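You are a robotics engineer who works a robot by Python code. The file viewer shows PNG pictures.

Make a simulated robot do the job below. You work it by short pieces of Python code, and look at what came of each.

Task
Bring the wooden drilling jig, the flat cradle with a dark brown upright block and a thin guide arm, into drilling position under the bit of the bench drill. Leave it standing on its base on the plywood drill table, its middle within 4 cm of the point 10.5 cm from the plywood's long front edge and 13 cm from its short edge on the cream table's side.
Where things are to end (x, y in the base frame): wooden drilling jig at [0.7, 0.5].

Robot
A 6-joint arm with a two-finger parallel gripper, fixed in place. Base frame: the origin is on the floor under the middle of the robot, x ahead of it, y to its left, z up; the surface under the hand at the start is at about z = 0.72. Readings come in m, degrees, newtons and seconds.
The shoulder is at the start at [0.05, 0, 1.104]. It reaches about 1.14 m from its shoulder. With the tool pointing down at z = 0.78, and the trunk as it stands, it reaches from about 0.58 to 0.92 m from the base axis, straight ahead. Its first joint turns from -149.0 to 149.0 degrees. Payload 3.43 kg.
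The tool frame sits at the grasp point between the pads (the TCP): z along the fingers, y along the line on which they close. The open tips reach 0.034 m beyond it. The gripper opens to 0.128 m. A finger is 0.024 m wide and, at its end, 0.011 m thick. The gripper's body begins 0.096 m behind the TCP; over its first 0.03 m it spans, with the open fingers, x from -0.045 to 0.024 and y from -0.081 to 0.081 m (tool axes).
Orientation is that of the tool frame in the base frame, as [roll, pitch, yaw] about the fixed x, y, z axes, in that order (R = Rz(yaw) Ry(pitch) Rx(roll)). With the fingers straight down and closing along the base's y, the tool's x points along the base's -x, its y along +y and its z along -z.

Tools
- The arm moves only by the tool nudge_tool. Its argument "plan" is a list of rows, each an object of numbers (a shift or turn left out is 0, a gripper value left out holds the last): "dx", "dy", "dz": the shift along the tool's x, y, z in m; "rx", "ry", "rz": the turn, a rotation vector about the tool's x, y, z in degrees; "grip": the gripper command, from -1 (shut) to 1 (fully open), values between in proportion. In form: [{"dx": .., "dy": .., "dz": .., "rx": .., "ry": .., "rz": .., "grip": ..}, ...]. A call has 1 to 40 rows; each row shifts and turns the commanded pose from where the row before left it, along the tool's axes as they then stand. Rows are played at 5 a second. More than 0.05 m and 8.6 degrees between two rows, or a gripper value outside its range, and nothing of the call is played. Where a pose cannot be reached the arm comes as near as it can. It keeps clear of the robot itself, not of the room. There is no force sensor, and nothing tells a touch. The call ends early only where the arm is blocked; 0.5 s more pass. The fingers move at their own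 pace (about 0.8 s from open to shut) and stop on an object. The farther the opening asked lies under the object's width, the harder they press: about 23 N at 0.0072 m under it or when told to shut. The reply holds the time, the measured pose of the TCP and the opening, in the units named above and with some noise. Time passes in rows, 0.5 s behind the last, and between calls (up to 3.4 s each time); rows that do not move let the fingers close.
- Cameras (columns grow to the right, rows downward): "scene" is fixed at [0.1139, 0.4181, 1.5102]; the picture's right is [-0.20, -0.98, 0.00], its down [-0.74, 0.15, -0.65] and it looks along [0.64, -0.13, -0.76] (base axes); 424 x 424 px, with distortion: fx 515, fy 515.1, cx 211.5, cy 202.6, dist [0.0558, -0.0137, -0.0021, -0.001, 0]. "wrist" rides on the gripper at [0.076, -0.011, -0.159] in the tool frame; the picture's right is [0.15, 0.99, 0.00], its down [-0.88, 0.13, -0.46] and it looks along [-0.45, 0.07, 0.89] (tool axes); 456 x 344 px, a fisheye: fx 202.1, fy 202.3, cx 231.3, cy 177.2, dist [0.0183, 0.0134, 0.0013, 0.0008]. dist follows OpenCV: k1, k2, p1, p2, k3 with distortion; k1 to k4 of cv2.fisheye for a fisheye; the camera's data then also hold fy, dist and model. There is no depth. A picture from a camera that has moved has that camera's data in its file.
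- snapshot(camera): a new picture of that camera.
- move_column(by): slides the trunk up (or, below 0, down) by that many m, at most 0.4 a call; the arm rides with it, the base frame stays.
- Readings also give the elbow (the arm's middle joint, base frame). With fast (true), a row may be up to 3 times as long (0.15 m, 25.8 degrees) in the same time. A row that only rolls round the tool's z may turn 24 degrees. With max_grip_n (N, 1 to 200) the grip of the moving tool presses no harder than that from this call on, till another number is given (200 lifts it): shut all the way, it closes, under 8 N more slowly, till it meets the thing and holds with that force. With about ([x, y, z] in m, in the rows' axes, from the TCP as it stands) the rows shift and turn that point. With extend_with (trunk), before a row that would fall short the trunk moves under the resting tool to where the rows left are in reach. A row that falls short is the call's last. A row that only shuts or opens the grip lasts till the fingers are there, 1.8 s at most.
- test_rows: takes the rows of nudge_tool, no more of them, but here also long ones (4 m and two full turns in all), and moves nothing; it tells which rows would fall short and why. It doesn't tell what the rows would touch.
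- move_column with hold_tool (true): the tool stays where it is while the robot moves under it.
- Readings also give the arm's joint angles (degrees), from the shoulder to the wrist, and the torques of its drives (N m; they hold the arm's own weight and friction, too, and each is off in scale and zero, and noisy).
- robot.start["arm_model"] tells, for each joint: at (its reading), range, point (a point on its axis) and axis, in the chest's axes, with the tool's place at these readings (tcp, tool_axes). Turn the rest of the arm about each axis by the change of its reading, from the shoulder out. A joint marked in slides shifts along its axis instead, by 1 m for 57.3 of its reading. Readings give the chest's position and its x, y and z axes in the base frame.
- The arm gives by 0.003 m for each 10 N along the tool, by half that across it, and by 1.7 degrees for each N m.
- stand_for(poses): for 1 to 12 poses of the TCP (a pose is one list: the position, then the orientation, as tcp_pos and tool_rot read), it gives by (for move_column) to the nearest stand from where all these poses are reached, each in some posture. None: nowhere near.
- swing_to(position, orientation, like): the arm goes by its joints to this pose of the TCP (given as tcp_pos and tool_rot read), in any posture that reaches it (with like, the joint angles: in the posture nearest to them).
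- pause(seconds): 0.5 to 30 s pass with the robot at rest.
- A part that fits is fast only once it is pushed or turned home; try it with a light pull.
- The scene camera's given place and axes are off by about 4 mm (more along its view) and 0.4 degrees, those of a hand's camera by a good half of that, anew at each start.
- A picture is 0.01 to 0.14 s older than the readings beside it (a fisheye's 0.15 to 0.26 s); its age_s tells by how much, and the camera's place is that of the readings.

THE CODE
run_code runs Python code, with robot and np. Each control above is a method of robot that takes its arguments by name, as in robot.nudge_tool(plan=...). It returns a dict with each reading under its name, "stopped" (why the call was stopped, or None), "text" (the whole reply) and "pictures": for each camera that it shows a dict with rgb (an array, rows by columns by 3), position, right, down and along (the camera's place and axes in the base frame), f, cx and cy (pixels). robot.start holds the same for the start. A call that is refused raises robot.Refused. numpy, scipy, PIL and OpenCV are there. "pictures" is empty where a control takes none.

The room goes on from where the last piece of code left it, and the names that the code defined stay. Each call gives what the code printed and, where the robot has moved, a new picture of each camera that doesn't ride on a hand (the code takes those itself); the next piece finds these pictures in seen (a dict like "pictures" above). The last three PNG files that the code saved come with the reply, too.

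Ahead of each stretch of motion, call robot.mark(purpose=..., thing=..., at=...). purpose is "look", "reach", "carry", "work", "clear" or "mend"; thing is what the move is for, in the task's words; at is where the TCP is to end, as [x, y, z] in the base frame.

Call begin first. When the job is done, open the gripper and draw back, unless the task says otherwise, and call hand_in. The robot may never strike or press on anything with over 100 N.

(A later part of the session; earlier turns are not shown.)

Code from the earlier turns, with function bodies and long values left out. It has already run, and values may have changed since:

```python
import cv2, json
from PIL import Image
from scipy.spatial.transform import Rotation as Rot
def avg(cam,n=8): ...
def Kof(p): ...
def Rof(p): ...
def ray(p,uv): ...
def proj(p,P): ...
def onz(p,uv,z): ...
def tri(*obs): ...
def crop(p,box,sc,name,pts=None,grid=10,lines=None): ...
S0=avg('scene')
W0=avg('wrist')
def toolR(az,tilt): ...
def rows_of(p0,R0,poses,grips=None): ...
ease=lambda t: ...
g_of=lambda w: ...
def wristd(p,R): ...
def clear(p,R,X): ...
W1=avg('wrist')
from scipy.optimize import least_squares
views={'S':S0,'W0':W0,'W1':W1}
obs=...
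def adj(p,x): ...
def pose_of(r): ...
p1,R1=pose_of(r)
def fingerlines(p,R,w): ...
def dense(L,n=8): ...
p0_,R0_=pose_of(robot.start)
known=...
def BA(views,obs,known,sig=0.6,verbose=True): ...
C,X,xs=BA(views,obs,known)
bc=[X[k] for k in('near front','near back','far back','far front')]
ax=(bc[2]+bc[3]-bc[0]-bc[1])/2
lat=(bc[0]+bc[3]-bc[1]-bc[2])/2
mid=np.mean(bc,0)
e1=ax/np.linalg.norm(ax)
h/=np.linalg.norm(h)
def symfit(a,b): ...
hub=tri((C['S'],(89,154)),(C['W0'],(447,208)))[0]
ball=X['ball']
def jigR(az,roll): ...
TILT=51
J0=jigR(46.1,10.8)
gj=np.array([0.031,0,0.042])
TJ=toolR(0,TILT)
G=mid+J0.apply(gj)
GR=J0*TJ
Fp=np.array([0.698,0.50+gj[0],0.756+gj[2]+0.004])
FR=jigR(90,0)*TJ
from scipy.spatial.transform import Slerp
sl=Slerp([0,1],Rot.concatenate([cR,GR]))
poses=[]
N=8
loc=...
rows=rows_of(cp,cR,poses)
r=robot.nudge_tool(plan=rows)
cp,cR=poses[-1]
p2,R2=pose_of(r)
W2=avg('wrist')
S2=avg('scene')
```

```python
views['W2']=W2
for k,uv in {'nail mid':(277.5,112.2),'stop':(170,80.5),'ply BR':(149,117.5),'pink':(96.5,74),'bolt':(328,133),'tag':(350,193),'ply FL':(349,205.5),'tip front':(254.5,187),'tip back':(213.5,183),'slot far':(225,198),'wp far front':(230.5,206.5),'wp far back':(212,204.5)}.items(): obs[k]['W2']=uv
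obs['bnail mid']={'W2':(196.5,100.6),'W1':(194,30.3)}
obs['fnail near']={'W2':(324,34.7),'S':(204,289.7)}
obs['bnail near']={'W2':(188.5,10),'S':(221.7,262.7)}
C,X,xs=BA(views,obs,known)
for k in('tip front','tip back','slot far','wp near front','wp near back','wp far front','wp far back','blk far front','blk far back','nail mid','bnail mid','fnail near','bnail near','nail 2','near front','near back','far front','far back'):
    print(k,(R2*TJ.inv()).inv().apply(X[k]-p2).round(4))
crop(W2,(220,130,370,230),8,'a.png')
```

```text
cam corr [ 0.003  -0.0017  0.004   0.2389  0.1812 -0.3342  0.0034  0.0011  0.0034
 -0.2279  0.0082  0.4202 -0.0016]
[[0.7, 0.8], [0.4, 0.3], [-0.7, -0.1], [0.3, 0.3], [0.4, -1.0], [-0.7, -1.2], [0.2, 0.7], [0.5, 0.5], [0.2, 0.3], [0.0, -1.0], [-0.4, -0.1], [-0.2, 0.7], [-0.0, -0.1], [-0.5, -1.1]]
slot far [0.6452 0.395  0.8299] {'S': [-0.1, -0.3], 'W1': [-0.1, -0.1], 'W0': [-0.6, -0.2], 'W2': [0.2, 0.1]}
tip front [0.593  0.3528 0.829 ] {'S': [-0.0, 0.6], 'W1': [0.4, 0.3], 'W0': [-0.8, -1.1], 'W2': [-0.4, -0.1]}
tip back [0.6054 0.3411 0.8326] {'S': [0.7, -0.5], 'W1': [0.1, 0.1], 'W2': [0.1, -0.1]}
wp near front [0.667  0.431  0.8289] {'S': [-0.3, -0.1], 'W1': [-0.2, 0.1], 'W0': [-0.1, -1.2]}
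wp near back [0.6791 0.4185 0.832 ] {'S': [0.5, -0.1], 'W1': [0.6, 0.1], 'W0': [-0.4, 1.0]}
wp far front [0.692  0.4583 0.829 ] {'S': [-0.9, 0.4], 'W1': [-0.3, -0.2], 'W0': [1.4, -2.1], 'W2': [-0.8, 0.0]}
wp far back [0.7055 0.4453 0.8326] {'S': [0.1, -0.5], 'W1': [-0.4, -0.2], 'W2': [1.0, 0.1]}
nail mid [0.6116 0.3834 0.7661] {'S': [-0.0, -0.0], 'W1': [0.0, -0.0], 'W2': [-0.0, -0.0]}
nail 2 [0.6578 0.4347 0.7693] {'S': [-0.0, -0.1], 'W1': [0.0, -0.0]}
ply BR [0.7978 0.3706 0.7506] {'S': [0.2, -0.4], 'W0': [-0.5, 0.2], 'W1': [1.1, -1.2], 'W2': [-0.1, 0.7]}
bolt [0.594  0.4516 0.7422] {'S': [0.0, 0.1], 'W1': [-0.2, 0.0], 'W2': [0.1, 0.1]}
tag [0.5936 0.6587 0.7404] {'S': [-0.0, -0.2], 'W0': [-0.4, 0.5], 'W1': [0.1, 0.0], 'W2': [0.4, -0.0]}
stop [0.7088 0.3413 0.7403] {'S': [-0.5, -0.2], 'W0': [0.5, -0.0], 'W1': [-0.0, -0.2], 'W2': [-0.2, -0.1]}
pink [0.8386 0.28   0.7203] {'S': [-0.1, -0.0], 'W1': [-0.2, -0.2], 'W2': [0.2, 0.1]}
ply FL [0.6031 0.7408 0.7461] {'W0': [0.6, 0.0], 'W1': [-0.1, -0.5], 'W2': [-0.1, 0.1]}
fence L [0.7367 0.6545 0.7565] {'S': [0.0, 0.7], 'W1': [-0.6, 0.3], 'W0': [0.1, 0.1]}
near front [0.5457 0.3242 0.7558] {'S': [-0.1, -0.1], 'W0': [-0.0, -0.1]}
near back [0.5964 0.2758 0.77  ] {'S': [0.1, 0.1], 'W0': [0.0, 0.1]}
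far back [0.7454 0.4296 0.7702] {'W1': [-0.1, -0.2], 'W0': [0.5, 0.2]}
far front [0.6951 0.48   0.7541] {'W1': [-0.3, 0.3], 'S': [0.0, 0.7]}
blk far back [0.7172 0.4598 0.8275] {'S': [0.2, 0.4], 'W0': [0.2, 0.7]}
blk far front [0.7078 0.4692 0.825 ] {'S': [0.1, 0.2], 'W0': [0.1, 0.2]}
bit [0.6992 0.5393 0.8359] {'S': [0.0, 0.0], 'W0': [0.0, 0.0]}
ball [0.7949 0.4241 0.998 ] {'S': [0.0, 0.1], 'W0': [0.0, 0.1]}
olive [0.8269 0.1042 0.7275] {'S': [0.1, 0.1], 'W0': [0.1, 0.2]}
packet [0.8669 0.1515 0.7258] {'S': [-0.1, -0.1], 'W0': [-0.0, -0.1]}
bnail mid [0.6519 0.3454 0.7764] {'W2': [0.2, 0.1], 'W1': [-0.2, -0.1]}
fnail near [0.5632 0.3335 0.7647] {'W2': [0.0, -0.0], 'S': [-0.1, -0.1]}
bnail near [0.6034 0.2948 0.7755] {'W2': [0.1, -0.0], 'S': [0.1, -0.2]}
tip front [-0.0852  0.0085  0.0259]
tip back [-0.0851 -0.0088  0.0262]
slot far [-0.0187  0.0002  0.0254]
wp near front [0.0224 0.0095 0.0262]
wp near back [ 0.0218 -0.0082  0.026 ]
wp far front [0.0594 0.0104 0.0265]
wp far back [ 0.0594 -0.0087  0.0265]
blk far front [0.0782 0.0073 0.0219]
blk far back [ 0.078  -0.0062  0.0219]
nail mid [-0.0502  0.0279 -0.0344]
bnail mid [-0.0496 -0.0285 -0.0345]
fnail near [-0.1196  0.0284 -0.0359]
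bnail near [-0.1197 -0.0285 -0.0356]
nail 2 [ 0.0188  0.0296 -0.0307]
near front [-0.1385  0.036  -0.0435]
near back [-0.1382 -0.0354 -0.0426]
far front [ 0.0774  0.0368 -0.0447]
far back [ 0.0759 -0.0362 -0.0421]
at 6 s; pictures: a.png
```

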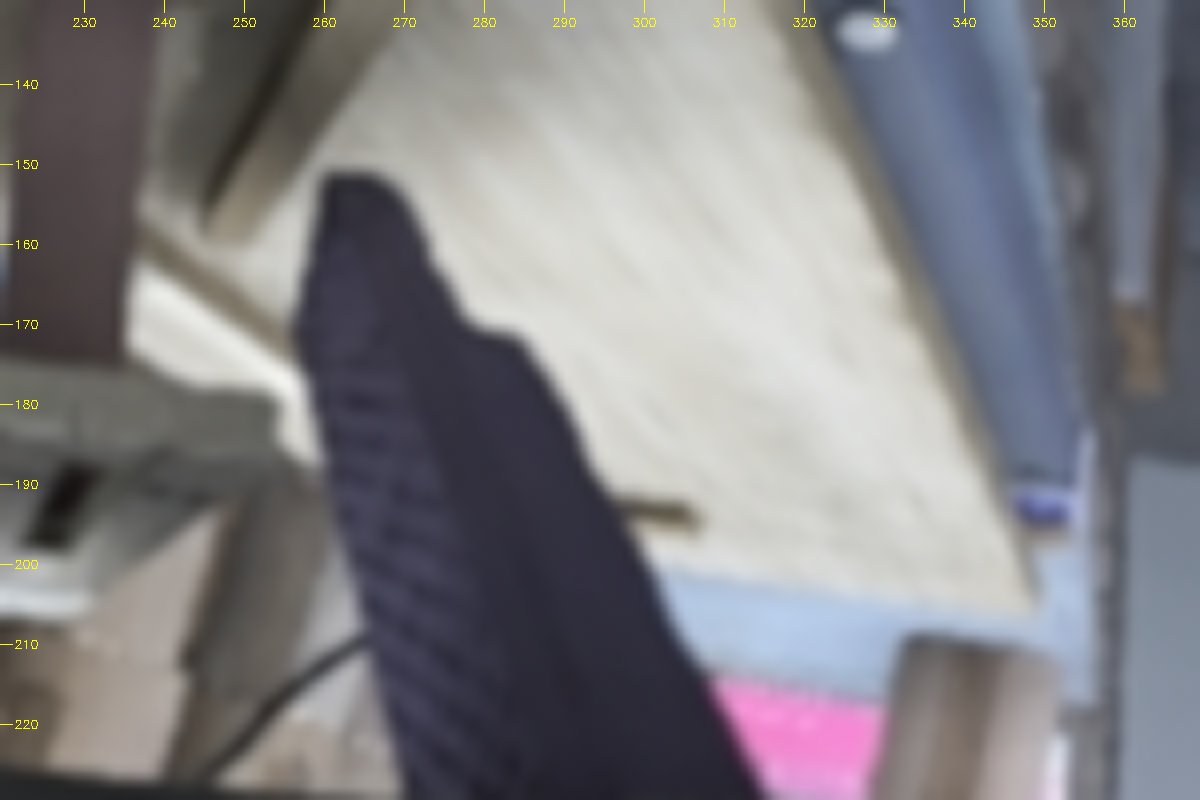

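```python
robot.mark(purpose='reach',thing='wooden drilling jig',at=[float(x) for x in G])
r=robot.nudge_tool(plan=[{'grip':-1}]);print(r['text'],r['stopped'])
p3,R3=pose_of(r)
W3=avg('wrist');S3=avg('scene')
crop(W3,(0,0,456,344),3,'a.png',grid=20)
crop(S3,(40,160,280,340),5,'c.png',grid=20)
for z in(0.751,):
  for k,uv in {'ply BR':(163,195.7),'ply right edge':(169.3,231),'ply front a':(170,280.5),'ply front b':(90,293.5),'ply front c':(0,307),'fence front bottom L':(10.8,242),'fence front bottom R':(115,226.5),'small blk':(11.5,268)}.items():
    print('  ',k,onz(C['S'],uv,z).round(4))
  for v,uv in (('W1',(237.5,114.5)),('W1',(277,145.5)),('W2',(237,155.5)),('W2',(256.5,171.5))): print(v,onz(C[v],uv,z).round(4))
```

```text
time: 6.5
tcp_pos: [0.6614, 0.4049, 0.8049]
tool_rot: [-163.4, 49.7, -121.1]
gripper_width: 0.0177
joint angles: [-32.1, 74.8, 0.0, 2.4, 10.7, -23.6, -26.8]
joint torques: [-1.29, 16.34, -0.45, -6.61, -0.11, 0.62, -0.03]
elbow: [0.4266, 0.2379, 0.985]
joints allow a turn about the tool's z of: [200.0, -140.0]
trunk travel left (down, up): [-0.579, 0.131]
chest position: [-0.0007, -0.0006, 1.1046]
chest axes: [[1.0, -0.0002, 0.0001], [0.0002, 1.0, 0.0], [-0.0001, 0.0, 1.0]] None
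   ply BR [0.7964 0.3713 0.751 ]
   ply right edge [0.7071 0.3717 0.751 ]
   ply front a [0.6004 0.3859 0.751 ]
   ply front b [0.6011 0.5209 0.751 ]
   ply front c [0.6044 0.6649 0.751 ]
   fence front bottom L [0.7369 0.6552 0.751 ]
   fence front bottom R [0.7369 0.4694 0.751 ]
   small blk [0.679 0.651 0.751]
W1 [0.737 0.515 0.751]
W1 [0.7372 0.6604 0.751 ]
W2 [0.7338 0.4904 0.751 ]
W2 [0.7381 0.5541 0.751 ]
at 6 s; pictures: scene, a.png, c.png
```

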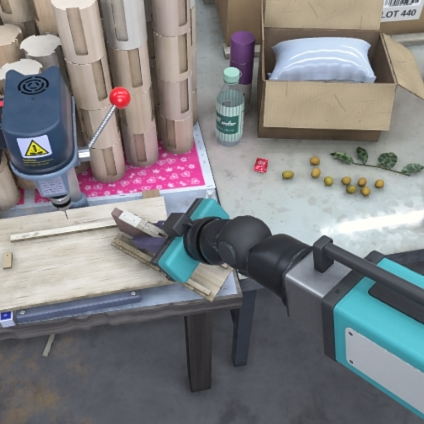

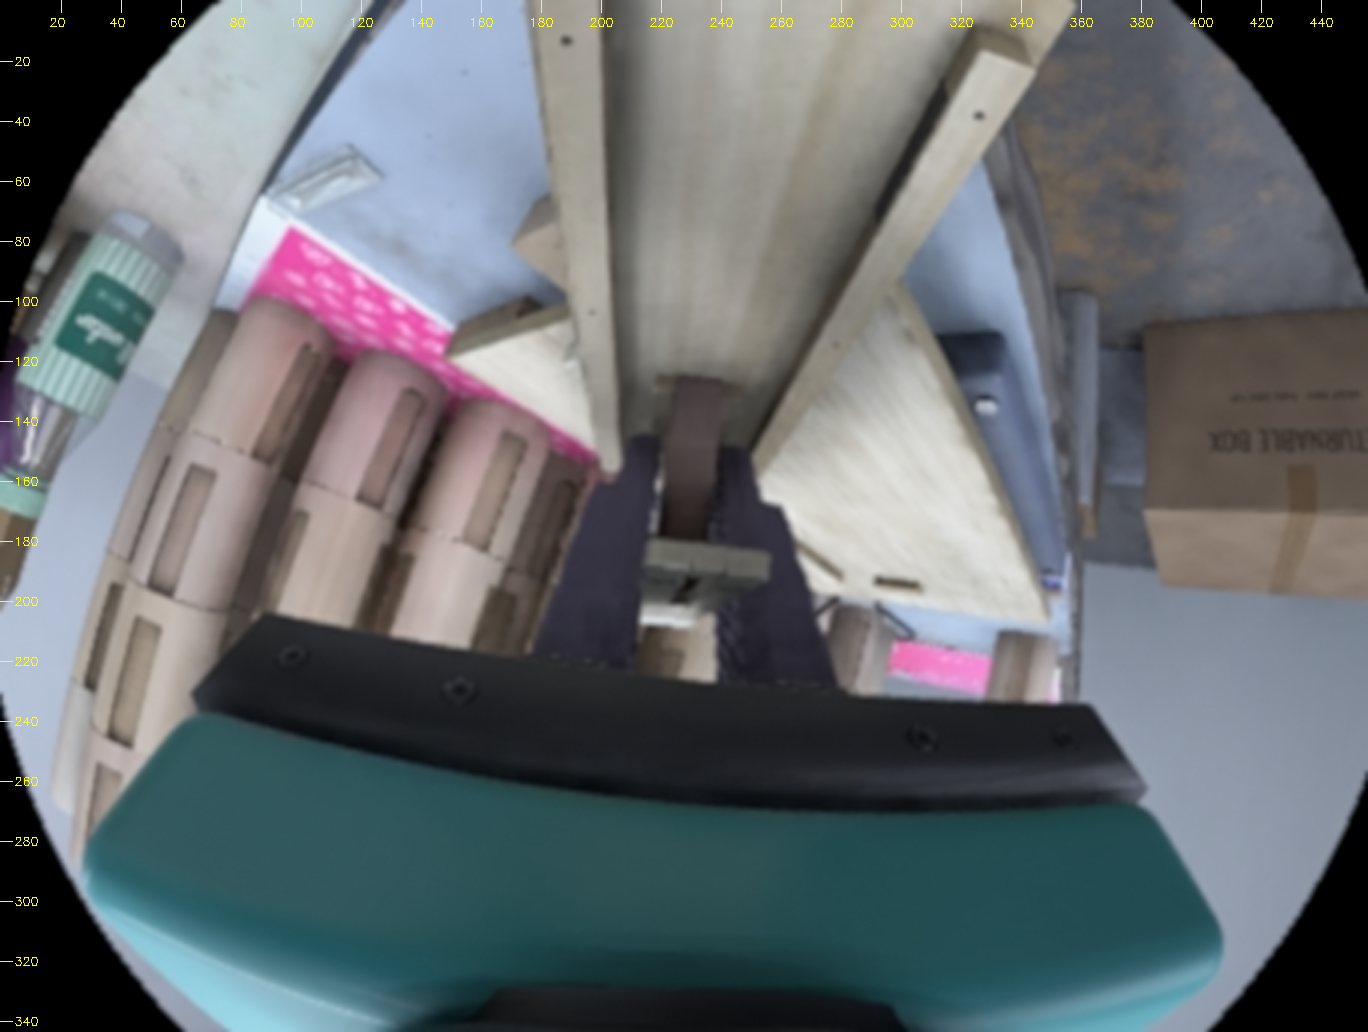

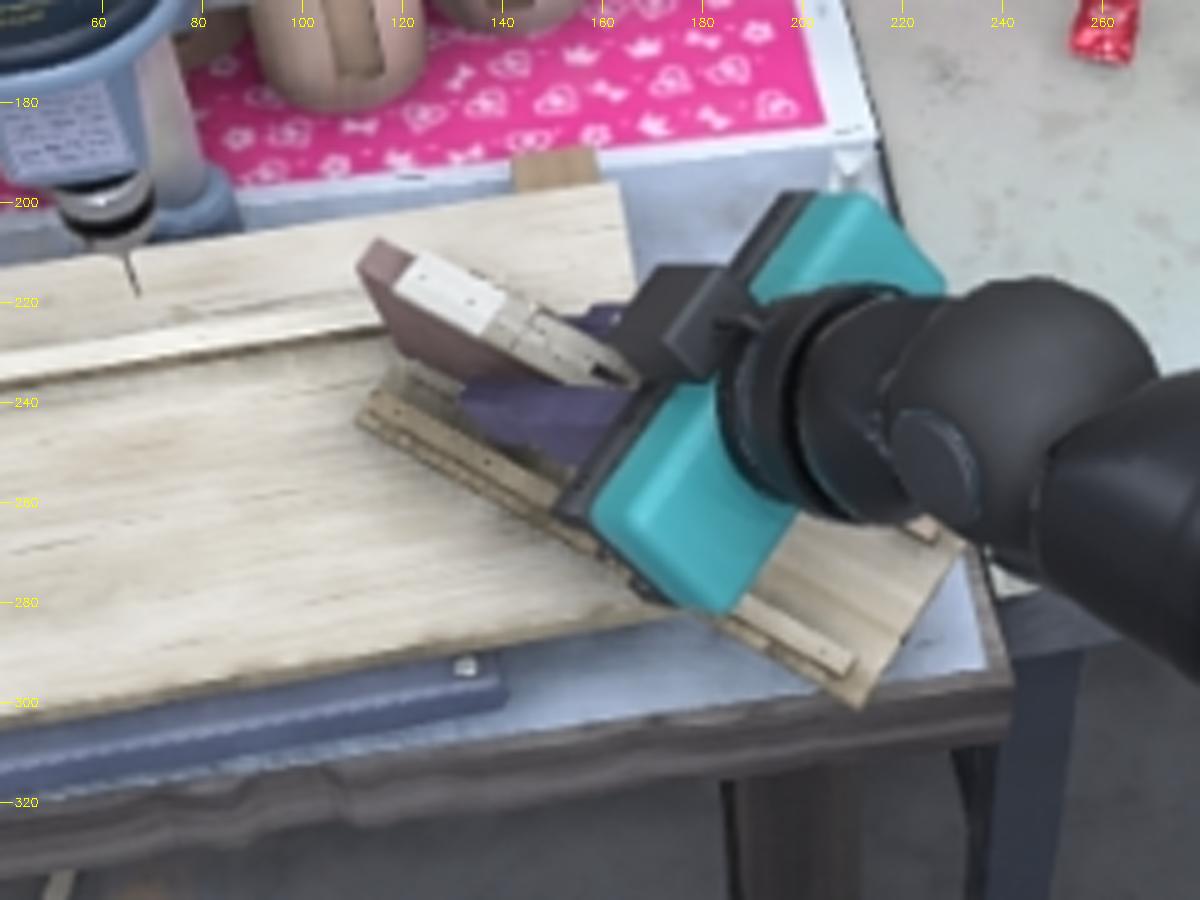

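```python
def onx(p,uv,x):
    d=ray(p,uv); return p['position']+d*(x-p['position'][0])/d[0]
for v,uv in (('W2',(245,162.3)),('W2',(245,167)),('W2',(245,175)),('W1',(250,124.5)),('W1',(250,128)),('W1',(250,133.5)),('S',(110,227.3)),('S',(110,224.7)),('S',(110,219.5))): print(v,uv,onx(C[v],uv,0.737).round(4))
def enh(p,box,sc):
    x0,y0,x1,y1=box;a=p['rgb'][y0:y1,x0:x1].astype(float);lo,hi=np.percentile(a,[1,99.7]);a=np.clip((a-lo)/(hi-lo),0,1)*255
    return cv2.resize(a.astype(np.uint8),None,fx=sc,fy=sc,interpolation=cv2.INTER_CUBIC)
A=np.vstack([np.hstack([enh(W1,(165,45,205,105),10),enh(W2,(170,90,210,150),10)]),np.hstack([enh(W0,(350,130,390,190),10),enh(S0,(140,195,180,255),10)])])
Image.fromarray(A).save('a.png')
print(tri((C['S'],(162,225.5)),(C['W0'],(369,158)),(C['W1'],(185,66)),(C['W2'],(190,119))))
```

```text
W2 (245, 162.3) [0.737  0.5162 0.7506]
W2 (245, 167) [0.737  0.5195 0.7572]
W2 (245, 175) [0.737  0.5251 0.7685]
W1 (250, 124.5) [0.737  0.5525 0.752 ]
W1 (250, 128) [0.737  0.5534 0.7588]
W1 (250, 133.5) [0.737  0.5547 0.7693]
S (110, 227.3) [0.737  0.4786 0.7507]
S (110, 224.7) [0.737  0.4775 0.7583]
S (110, 219.5) [0.737  0.4755 0.773 ]
(array([0.7132, 0.3827, 0.7596]), [[0.7, 1.0], [-0.4, 0.3], [0.2, 1.4], [0.2, 0.4]])
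at 6 s; pictures: a.png
```

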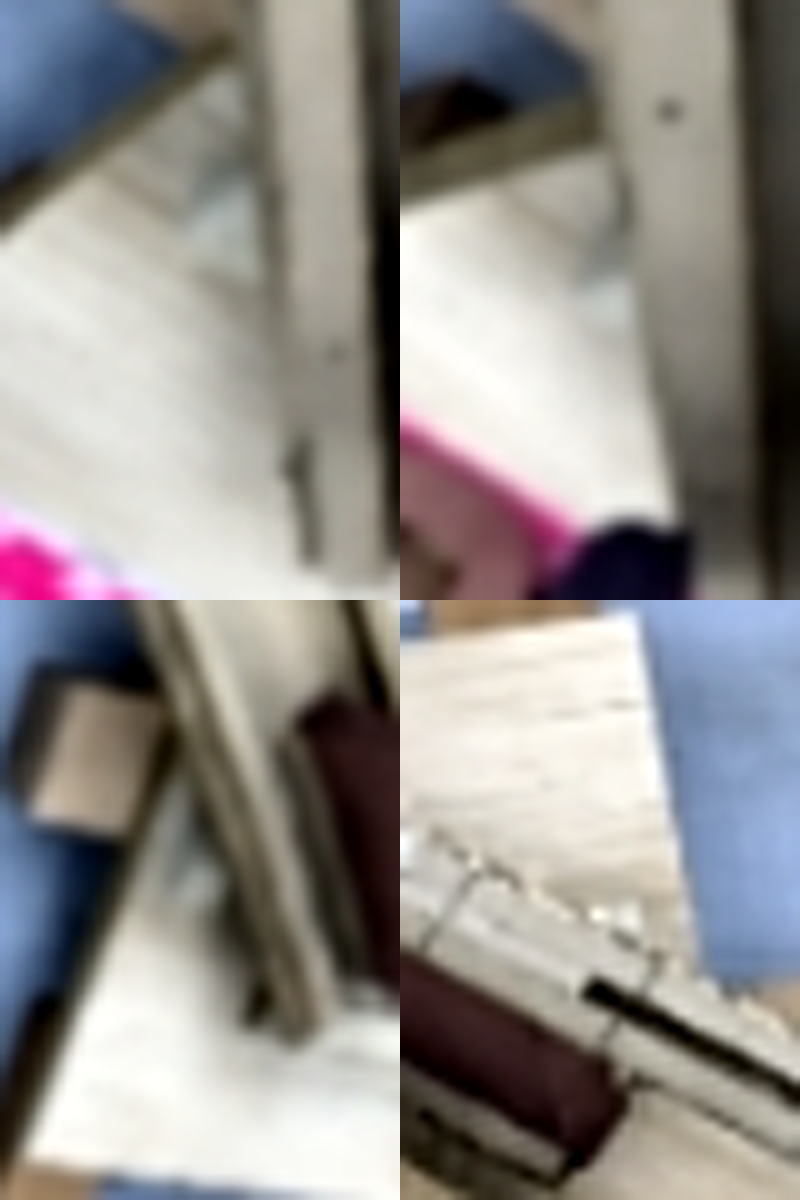

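```python
for v,uv in (('W1',(183.5,66)),('W1',(190,73)),('S',(164.3,224)),('S',(157,225)),('W0',(367,158)),('W0',(371,159.5))): print(v,onz(C[v],uv,0.76).round(4))
P1=np.array([0.662,0.540,0.8135]);N=16
sm=lambda t:(lambda a:a*a*(3-2*a))(np.clip(t,0,1))
poses=[]
for i in range(1,N+1):
    t=i/N; lift=sm(t/0.25); lev=sm((t-0.03)/0.33); s=sm((t-0.12)/0.88); tr=sm((t-0.12)/0.8)
    p=G+(P1-G)*s; p[2]=G[2]+0.012*lift+(P1[2]-G[2]-0.012)*sm((t-0.4)/0.6)
    poses.append((p,jigR(46.1+(90-46.1)*tr,10.8*(1-lev))*TJ))
rows=rows_of(cp,cR,poses)
bit=X['bit'];chuck=np.array([0.698,0.538,0.885])
def boxd(q,lo,hi): return np.linalg.norm(np.maximum(np.maximum(np.array(lo)-q,q-np.array(hi)),0))
def clearances(p,R):
    J=R*TJ.inv();o={}
    for k,P,rad in(('bit',bit,.001),('chuck',chuck,.018),('hub',hub,.011),('ball',ball,.016)):
        q=R.inv().apply(P-p);j=J.inv().apply(P-p)
        o[k]=round(float(min(boxd(q,[-.013,-.028,-.1],[.013,.028,.034]),boxd(q,[-.026,-.085,-.16],[.026,.085,-.096]),boxd(q,[-.045,-.016,-.14],[0,.016,-.096]),boxd(q,[-.05,-.05,-.3],[.05,.05,-.16]),boxd(j,[-.086,-.01,-.047],[.079,.01,.027]))-rad),3)
    o['bottom']=(p+J.apply([[-.139,.036,-.047],[-.139,-.036,-.047],[.078,.036,-.047],[.078,-.036,-.047]]))[:,2].round(4).tolist()
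    return o
for x in poses: print(x[0].round(4),clearances(*x))
print(robot.test_rows(plan=rows)['text'])
```

```text
W1 [0.7124 0.3795 0.76  ]
W1 [0.7159 0.3929 0.76  ]
S [0.7181 0.379  0.76  ]
S [0.7183 0.3925 0.76  ]
W0 [0.7132 0.3768 0.76  ]
W0 [0.7147 0.3916 0.76  ]
[0.6609 0.4049 0.8065] {'bit': 0.067, 'chuck': 0.067, 'hub': 0.113, 'ball': 0.167, 'bottom': [0.7537, 0.7668, 0.7537, 0.7668]}
[0.6609 0.4049 0.8106] {'bit': 0.067, 'chuck': 0.065, 'hub': 0.109, 'ball': 0.163, 'bottom': [0.7588, 0.7696, 0.7588, 0.7696]}
[0.6609 0.4071 0.8147] {'bit': 0.065, 'chuck': 0.061, 'hub': 0.105, 'ball': 0.16, 'bottom': [0.7644, 0.7716, 0.7644, 0.7716]}
[0.6609 0.4128 0.8166] {'bit': 0.059, 'chuck': 0.054, 'hub': 0.102, 'ball': 0.161, 'bottom': [0.7679, 0.7714, 0.7679, 0.7714]}
[0.661  0.4214 0.8166] {'bit': 0.048, 'chuck': 0.045, 'hub': 0.101, 'ball': 0.158, 'bottom': [0.7692, 0.77, 0.7692, 0.77]}
[0.6611 0.4323 0.8166] {'bit': 0.035, 'chuck': 0.036, 'hub': 0.102, 'ball': 0.147, 'bottom': [0.7696, 0.7696, 0.7696, 0.7696]}
[0.6612 0.4449 0.8166] {'bit': 0.021, 'chuck': 0.028, 'hub': 0.104, 'ball': 0.135, 'bottom': [0.7696, 0.7696, 0.7696, 0.7696]}
[0.6613 0.4587 0.8164] {'bit': 0.009, 'chuck': 0.024, 'hub': 0.094, 'ball': 0.123, 'bottom': [0.7694, 0.7694, 0.7694, 0.7694]}
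[0.6614 0.473  0.8161] {'bit': 0.004, 'chuck': 0.024, 'hub': 0.082, 'ball': 0.11, 'bottom': [0.7691, 0.7691, 0.7691, 0.7691]}
[0.6616 0.4873 0.8156] {'bit': 0.013, 'chuck': 0.026, 'hub': 0.071, 'ball': 0.097, 'bottom': [0.7686, 0.7686, 0.7686, 0.7686]}
[0.6617 0.501  0.8152] {'bit': 0.02, 'chuck': 0.029, 'hub': 0.062, 'ball': 0.084, 'bottom': [0.7682, 0.7682, 0.7682, 0.7682]}
[0.6618 0.5135 0.8147] {'bit': 0.022, 'chuck': 0.031, 'hub': 0.055, 'ball': 0.073, 'bottom': [0.7677, 0.7677, 0.7677, 0.7677]}
[0.6619 0.5242 0.8142] {'bit': 0.016, 'chuck': 0.033, 'hub': 0.043, 'ball': 0.066, 'bottom': [0.7672, 0.7672, 0.7672, 0.7672]}
[0.6619 0.5326 0.8138] {'bit': 0.012, 'chuck': 0.029, 'hub': 0.033, 'ball': 0.064, 'bottom': [0.7668, 0.7668, 0.7668, 0.7668]}
[0.662  0.5381 0.8136] {'bit': 0.01, 'chuck': 0.025, 'hub': 0.027, 'ball': 0.064, 'bottom': [0.7666, 0.7666, 0.7666, 0.7666]}
[0.662  0.54   0.8135] {'bit': 0.009, 'chuck': 0.024, 'hub': 0.025, 'ball': 0.064, 'bottom': [0.7665, 0.7665, 0.7665, 0.7665]}
every row is in reach
at 6 s; pictures: scene
```

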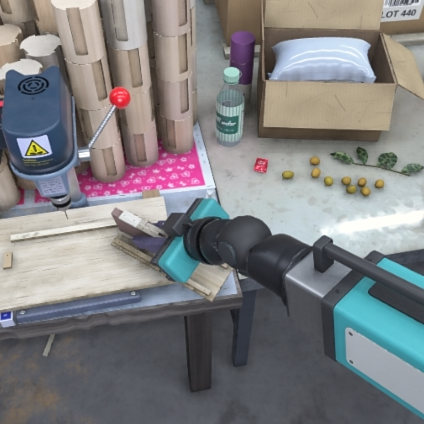

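```python
P1=np.array([0.657,0.539,0.8135]);N=18
poses=[]
for i in range(1,N+1):
    t=i/N; lift=sm(t/0.22); lev=sm((t-0.03)/0.3); s=sm((t-0.18)/0.82); tr=sm((t-0.1)/0.58)
    p=G+(P1-G)*s; p[0]=G[0]+(P1[0]-G[0])*sm((t-0.1)/0.4); p[2]=G[2]+0.012*lift+(P1[2]-G[2]-0.012)*sm((t-0.4)/0.6)
    poses.append((p,jigR(46.1+(90-46.1)*tr,10.8*(1-lev))*TJ))
rows=rows_of(cp,cR,poses)
cl=[clearances(*x) for x in poses]
print([c['bit'] for c in cl],[c['hub'] for c in cl],[c['chuck'] for c in cl])
print('max turn',max(np.linalg.norm([x['rx'],x['ry'],x['rz']]) for x in rows))
tt=robot.test_rows(plan=rows)['text'];print(tt)
if 'every row' in tt and min(c['bit'] for c in cl)>0.011:
    robot.mark(purpose='carry',thing='wooden drilling jig',at=[float(x) for x in P1])
    r=robot.nudge_tool(plan=rows);print(r['text'],r['stopped'])
    cp,cR=poses[-1];p4,R4=pose_of(r)
    W4=avg('wrist');S4=avg('scene')
    crop(W4,(0,0,456,344),3,'a.png',grid=20)
    crop(W4,(140,90,320,250),7,'b.png')
    crop(S4,(0,160,220,320),6,'c.png',grid=10)
```

```text
[0.067, 0.067, 0.067, 0.064, 0.057, 0.048, 0.04, 0.029, 0.022, 0.024, 0.029, 0.031, 0.029, 0.023, 0.018, 0.016, 0.014, 0.014] [0.113, 0.109, 0.105, 0.103, 0.102, 0.102, 0.104, 0.108, 0.096, 0.084, 0.073, 0.065, 0.059, 0.051, 0.041, 0.034, 0.029, 0.028] [0.067, 0.065, 0.062, 0.058, 0.052, 0.045, 0.039, 0.032, 0.029, 0.03, 0.033, 0.035, 0.035, 0.035, 0.034, 0.03, 0.027, 0.026]
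max turn 6.234848138434758
every row is in reach
time: 10.3
tcp_pos: [0.6573, 0.5392, 0.8126]
tool_rot: [-179.9, 51.1, -90.2]
gripper_width: 0.0177
joint angles: [-29.9, 79.0, 0.0, 11.1, 51.1, -59.8, -79.3]
joint torques: [-0.51, 22.12, -0.82, -5.01, 0.95, 0.41, -0.01]
elbow: [0.5712, 0.3004, 0.9861]
joints allow a turn about the tool's z of: [250.0, -90.0]
trunk travel left (down, up): [-0.579, 0.131]
chest position: [-0.0006, -0.0005, 1.1046]
chest axes: [[1.0, -0.0001, 0.0], [0.0001, 1.0, -0.0001], [0.0, 0.0001, 1.0]] None
at 10 s; pictures: scene, a.png, b.png, c.png
```

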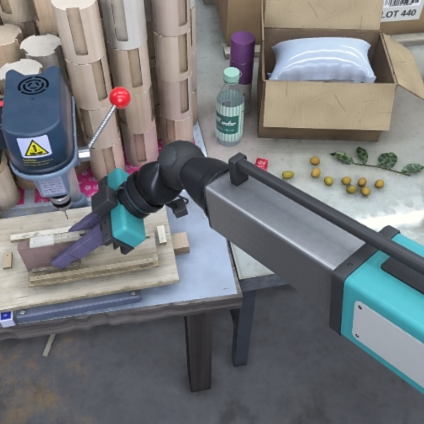

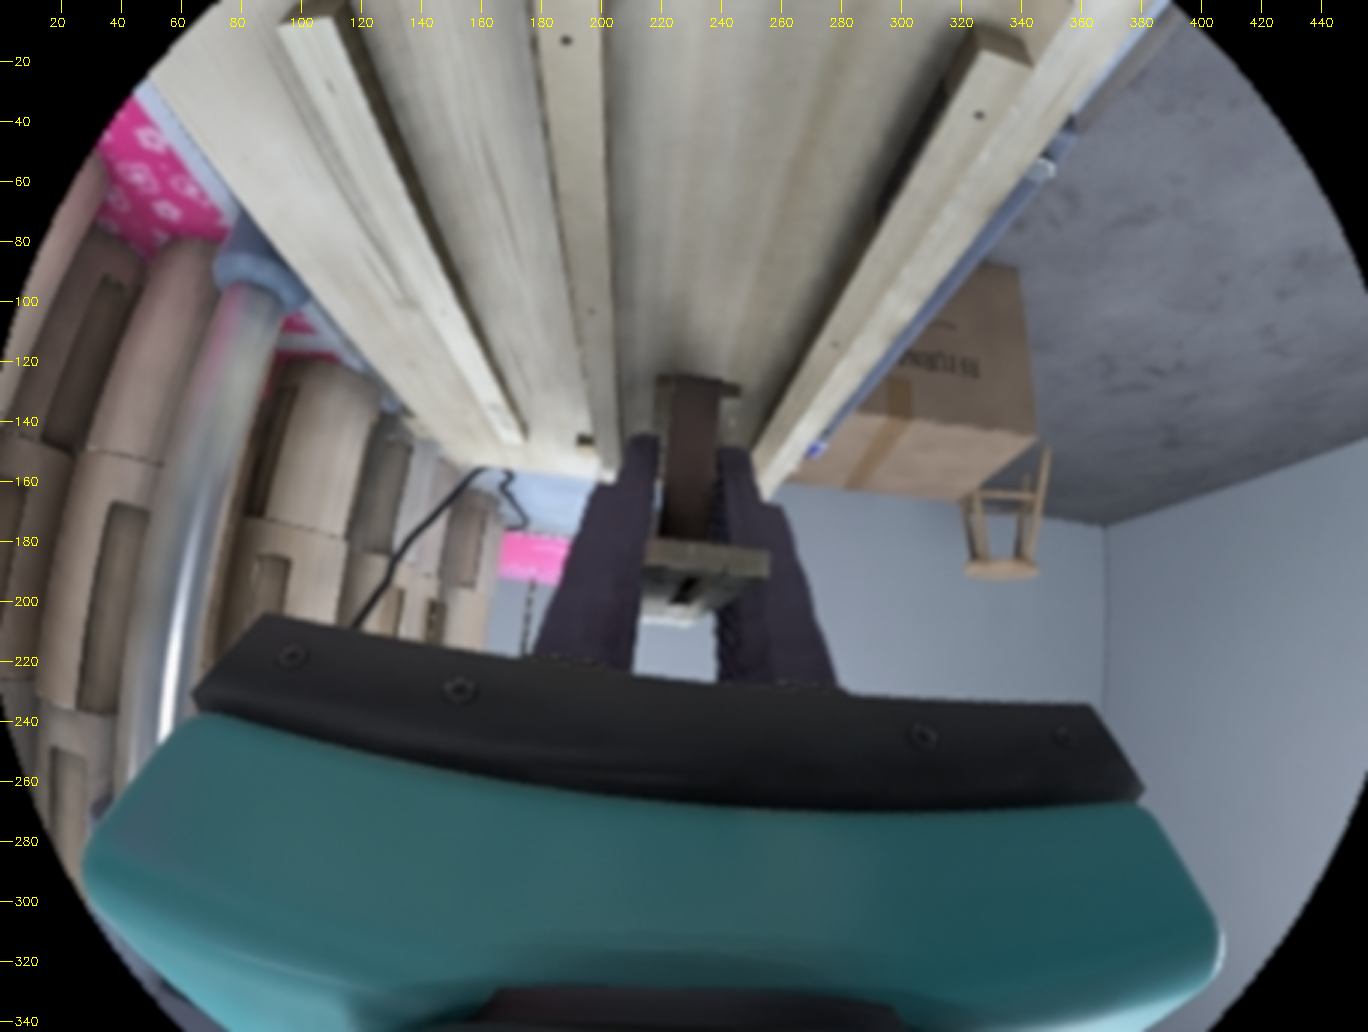

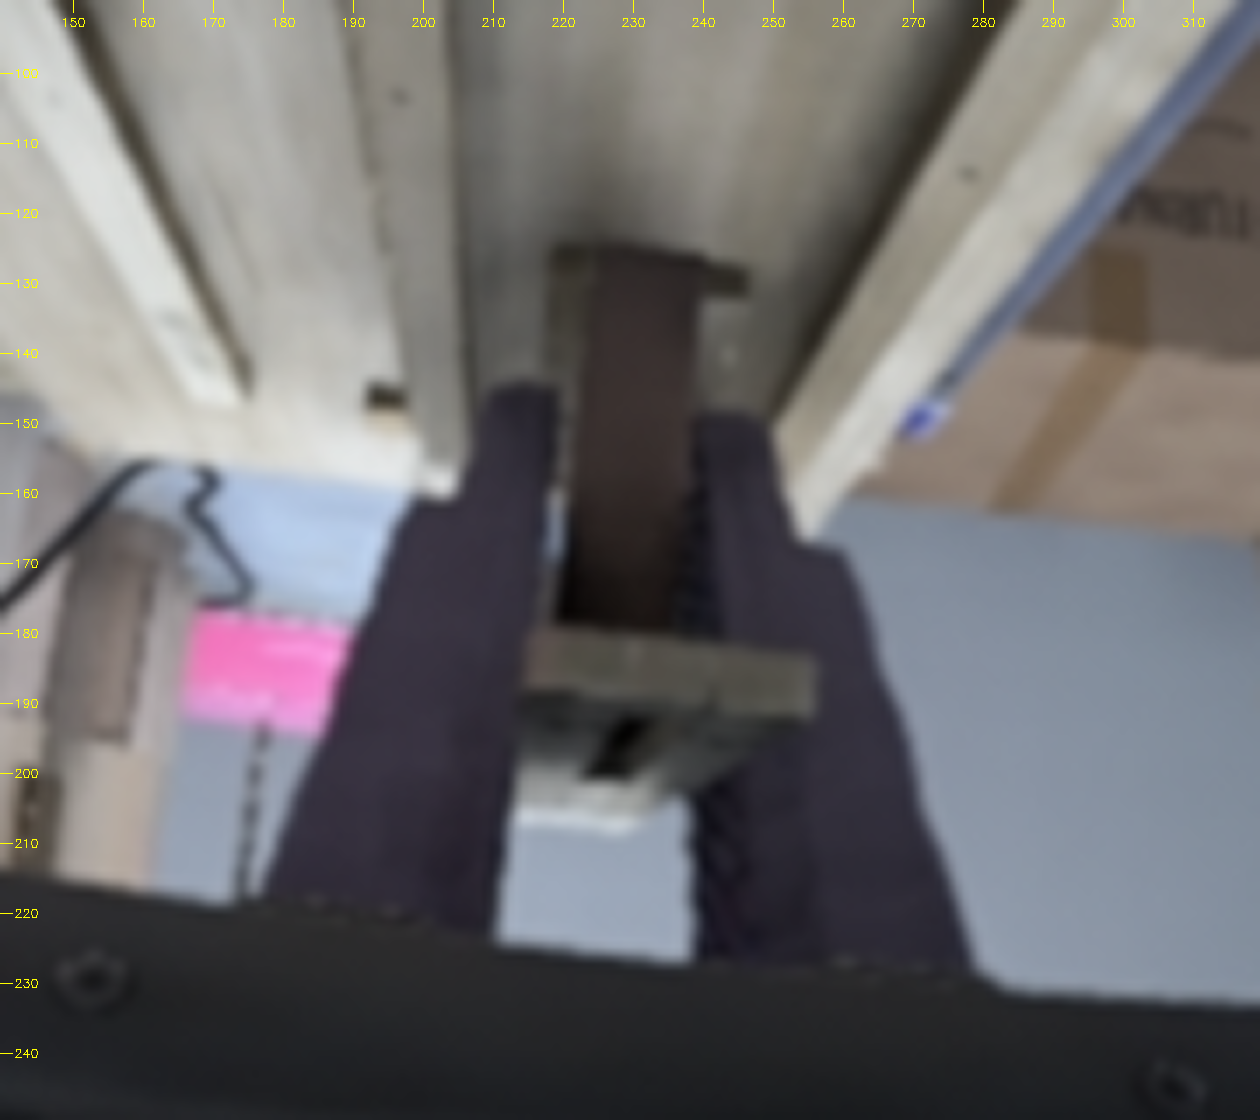

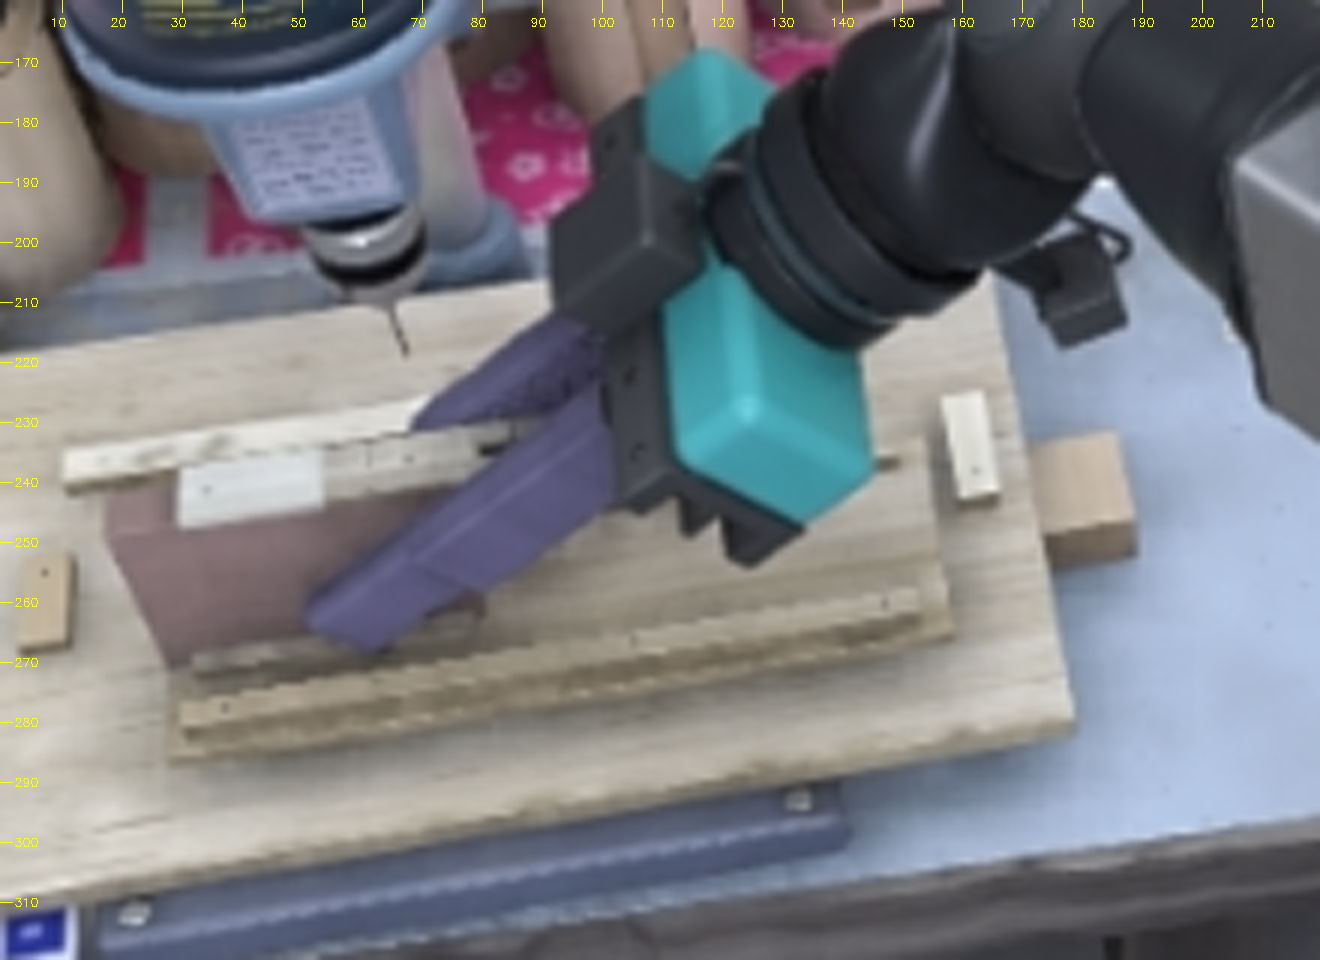

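```python
C4=adj(W4,xs[6:12])
print('bit',tri((C['S'],(67.5,218.7)),(C['W0'],(427,175.3)),(C4,(177.3,191.5))))
print('bit from W4 on y=.539', (lambda d:C4['position']+d*(0.539-C4['position'][1])/d[1])(ray(C4,(177.3,191.5))).round(4))
for uv in((175.5,144),(152,97),(118,13)): print('fence foot',onz(C4,uv,0.751).round(4))
for uv in((157,225.7),(159.5,242.5),(166.3,241.5)): print('stop top',onz(C['S'],uv,0.76).round(4))
# jig pose in hand
JH=R2*TJ.inv(); model={k:JH.inv().apply(X[k]-p2) for k in X}
ob=[('nail mid',C4,(278,114.3)),('bnail mid',C4,(196.7,103.3)),('fnail near',C4,(325.7,38)),('bnail near',C4,(188.3,13)),('tip front',C4,(255.7,191.7)),('tip back',C4,(214.5,187.3)),('slot far',C4,(226,201)),
('nail mid',C['S'],(105.3,266)),('fnail near',C['S'],(147.2,260)),('near front',C['S'],(158.7,265)),('near back',C['S'],(153.7,232.3)),('far front',C['S'],(27.5,286.5)),('wp near front',C['S'],(53.8,243.8)),('wp far front',C['S'],(29.5,247.5)),('slot far',C['S'],(79.5,234.7)),('blk far front',C['S'],(17,249))]
J4=R4*TJ.inv()
def f(x):
    J=J4*Rot.from_rotvec(x[3:],degrees=True)
    return np.concatenate([proj(c,p4+x[:3]+J.apply(model[k]))[0]-uv for k,c,uv in ob])
s=least_squares(f,np.zeros(6),loss='soft_l1',x_scale=[.001]*3+[.3]*3);print(s.x.round(4),s.fun.round(1))
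Jn=J4*Rot.from_rotvec(s.x[3:],degrees=True);print('jig euler',Jn.as_euler('xyz',degrees=True))
cor=np.array([[-.1385,.036,-.047],[-.1385,-.036,-.047],[.077,.036,-.047],[.077,-.036,-.047]])
print((p4+s.x[:3]+Jn.apply(cor)).round(4), 'top',(p4+s.x[:3]+Jn.apply([0,0,.0262])).round(4))
```

```text
bit (array([0.6987, 0.5395, 0.8355]), [[-0.1, 0.4], [0.0, -0.2], [-1.2, 0.5]])
bit from W4 on y=.539 [0.6976 0.539  0.8349]
fence foot [0.7363 0.6598 0.751 ]
fence foot [0.7376 0.5311 0.751 ]
fence foot [0.7359 0.4364 0.751 ]
stop top [0.7167 0.3927 0.76  ]
stop top [0.6775 0.3932 0.76  ]
stop top [0.6774 0.3809 0.76  ]
[ 3.000e-04  1.000e-04  1.500e-03 -3.389e-01 -1.870e-02 -5.630e-02] [-0.2  0.4 -0.2  0.1 -0.2 -0.5  0.  -0.5 -0.3  0.   0.2  0.7 -0.4  0.2
  0.2  1.  -0.3  1.3  0.2  0.8 -0.   0.5  0.6  0.6 -0.7 -0.3 -0.7 -0.1
 -0.1  0.7  0.3  0.3]
jig euler [-0.40157867 -0.11901364 89.66601378]
[[0.6211 0.4011 0.7666]
 [0.6931 0.4007 0.7671]
 [0.6224 0.6166 0.767 ]
 [0.6943 0.6162 0.7675]] top [0.6574 0.5392 0.8403]
at 10 s; pictures: none, as the robot has not moved
```

```python
P2=np.array([0.698,0.539,0.7977]);N=10;poses=[]
for i in range(1,N+1):
    t=i/N
    p=cp.copy(); p[0]=cp[0]+(P2[0]-cp[0])*sm((t-0.15)/0.68); p[2]=cp[2]-0.012*sm(t/0.35)+(P2[2]-cp[2]+0.012)*sm((t-0.72)/0.28)
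    poses.append((p,jigR(90+0.3*sm(t/0.5),-0.3*sm(t/0.5))*TJ))
rows=rows_of(cp,cR,poses)
for x in poses: print(x[0].round(4),clearances(*x))
tt=robot.test_rows(plan=rows)['text'];print(tt)
if 'every row' in tt:
    robot.mark(purpose='carry',thing='wooden drilling jig',at=[float(x) for x in P2])
    r=robot.nudge_tool(plan=rows);print(r['text'],r['stopped'])
    cp,cR=poses[-1];p5,R5=pose_of(r)
    W5=avg('wrist');S5=avg('scene')
    crop(W5,(0,0,456,344),3,'a.png',grid=20)
    crop(W5,(140,90,320,250),7,'b.png')
    crop(S5,(0,160,220,320),6,'c.png',grid=10)
```

```text
[0.657  0.539  0.8111] {'bit': 0.015, 'chuck': 0.028, 'hub': 0.028, 'ball': 0.069, 'bottom': [0.7641, 0.7641, 0.7641, 0.7641]}
[0.6576 0.539  0.8062] {'bit': 0.016, 'chuck': 0.031, 'hub': 0.029, 'ball': 0.072, 'bottom': [0.7593, 0.7592, 0.7593, 0.7592]}
[0.6621 0.539  0.8022] {'bit': 0.015, 'chuck': 0.033, 'hub': 0.029, 'ball': 0.07, 'bottom': [0.7553, 0.755, 0.7553, 0.755]}
[0.6696 0.539  0.8015] {'bit': 0.013, 'chuck': 0.03, 'hub': 0.028, 'ball': 0.063, 'bottom': [0.7547, 0.7543, 0.7547, 0.7543]}
[0.6784 0.539  0.8015] {'bit': 0.012, 'chuck': 0.029, 'hub': 0.028, 'ball': 0.055, 'bottom': [0.7547, 0.7543, 0.7547, 0.7543]}
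[0.6871 0.539  0.8015] {'bit': 0.007, 'chuck': 0.029, 'hub': 0.028, 'ball': 0.047, 'bottom': [0.7547, 0.7543, 0.7547, 0.7543]}
[0.6941 0.539  0.8015] {'bit': 0.006, 'chuck': 0.029, 'hub': 0.028, 'ball': 0.041, 'bottom': [0.7547, 0.7543, 0.7547, 0.7543]}
[0.6978 0.539  0.8007] {'bit': 0.007, 'chuck': 0.029, 'hub': 0.029, 'ball': 0.039, 'bottom': [0.7539, 0.7536, 0.7539, 0.7536]}
[0.698  0.539  0.7988] {'bit': 0.009, 'chuck': 0.028, 'hub': 0.03, 'ball': 0.039, 'bottom': [0.752, 0.7516, 0.752, 0.7516]}
[0.698  0.539  0.7977] {'bit': 0.01, 'chuck': 0.028, 'hub': 0.03, 'ball': 0.04, 'bottom': [0.7509, 0.7505, 0.7509, 0.7505]}
every row is in reach
time: 12.5
tcp_pos: [0.6977, 0.54, 0.7981]
tool_rot: [179.2, 51.0, -90.5]
gripper_width: 0.0177
joint angles: [-28.2, 78.4, 0.0, 13.4, 51.7, -61.4, -80.8]
joint torques: [-0.41, 20.71, -0.6, -4.63, 0.57, 0.19, -0.11]
elbow: [0.615, 0.302, 0.9725]
joints allow a turn about the tool's z of: [250.0, -90.0]
trunk travel left (down, up): [-0.579, 0.131]
chest position: [-0.0007, -0.0005, 1.1046]
chest axes: [[1.0, -0.0001, 0.0001], [0.0001, 1.0, -0.0001], [-0.0001, 0.0001, 1.0]] None
at 13 s; pictures: scene, a.png, b.png, c.png
```

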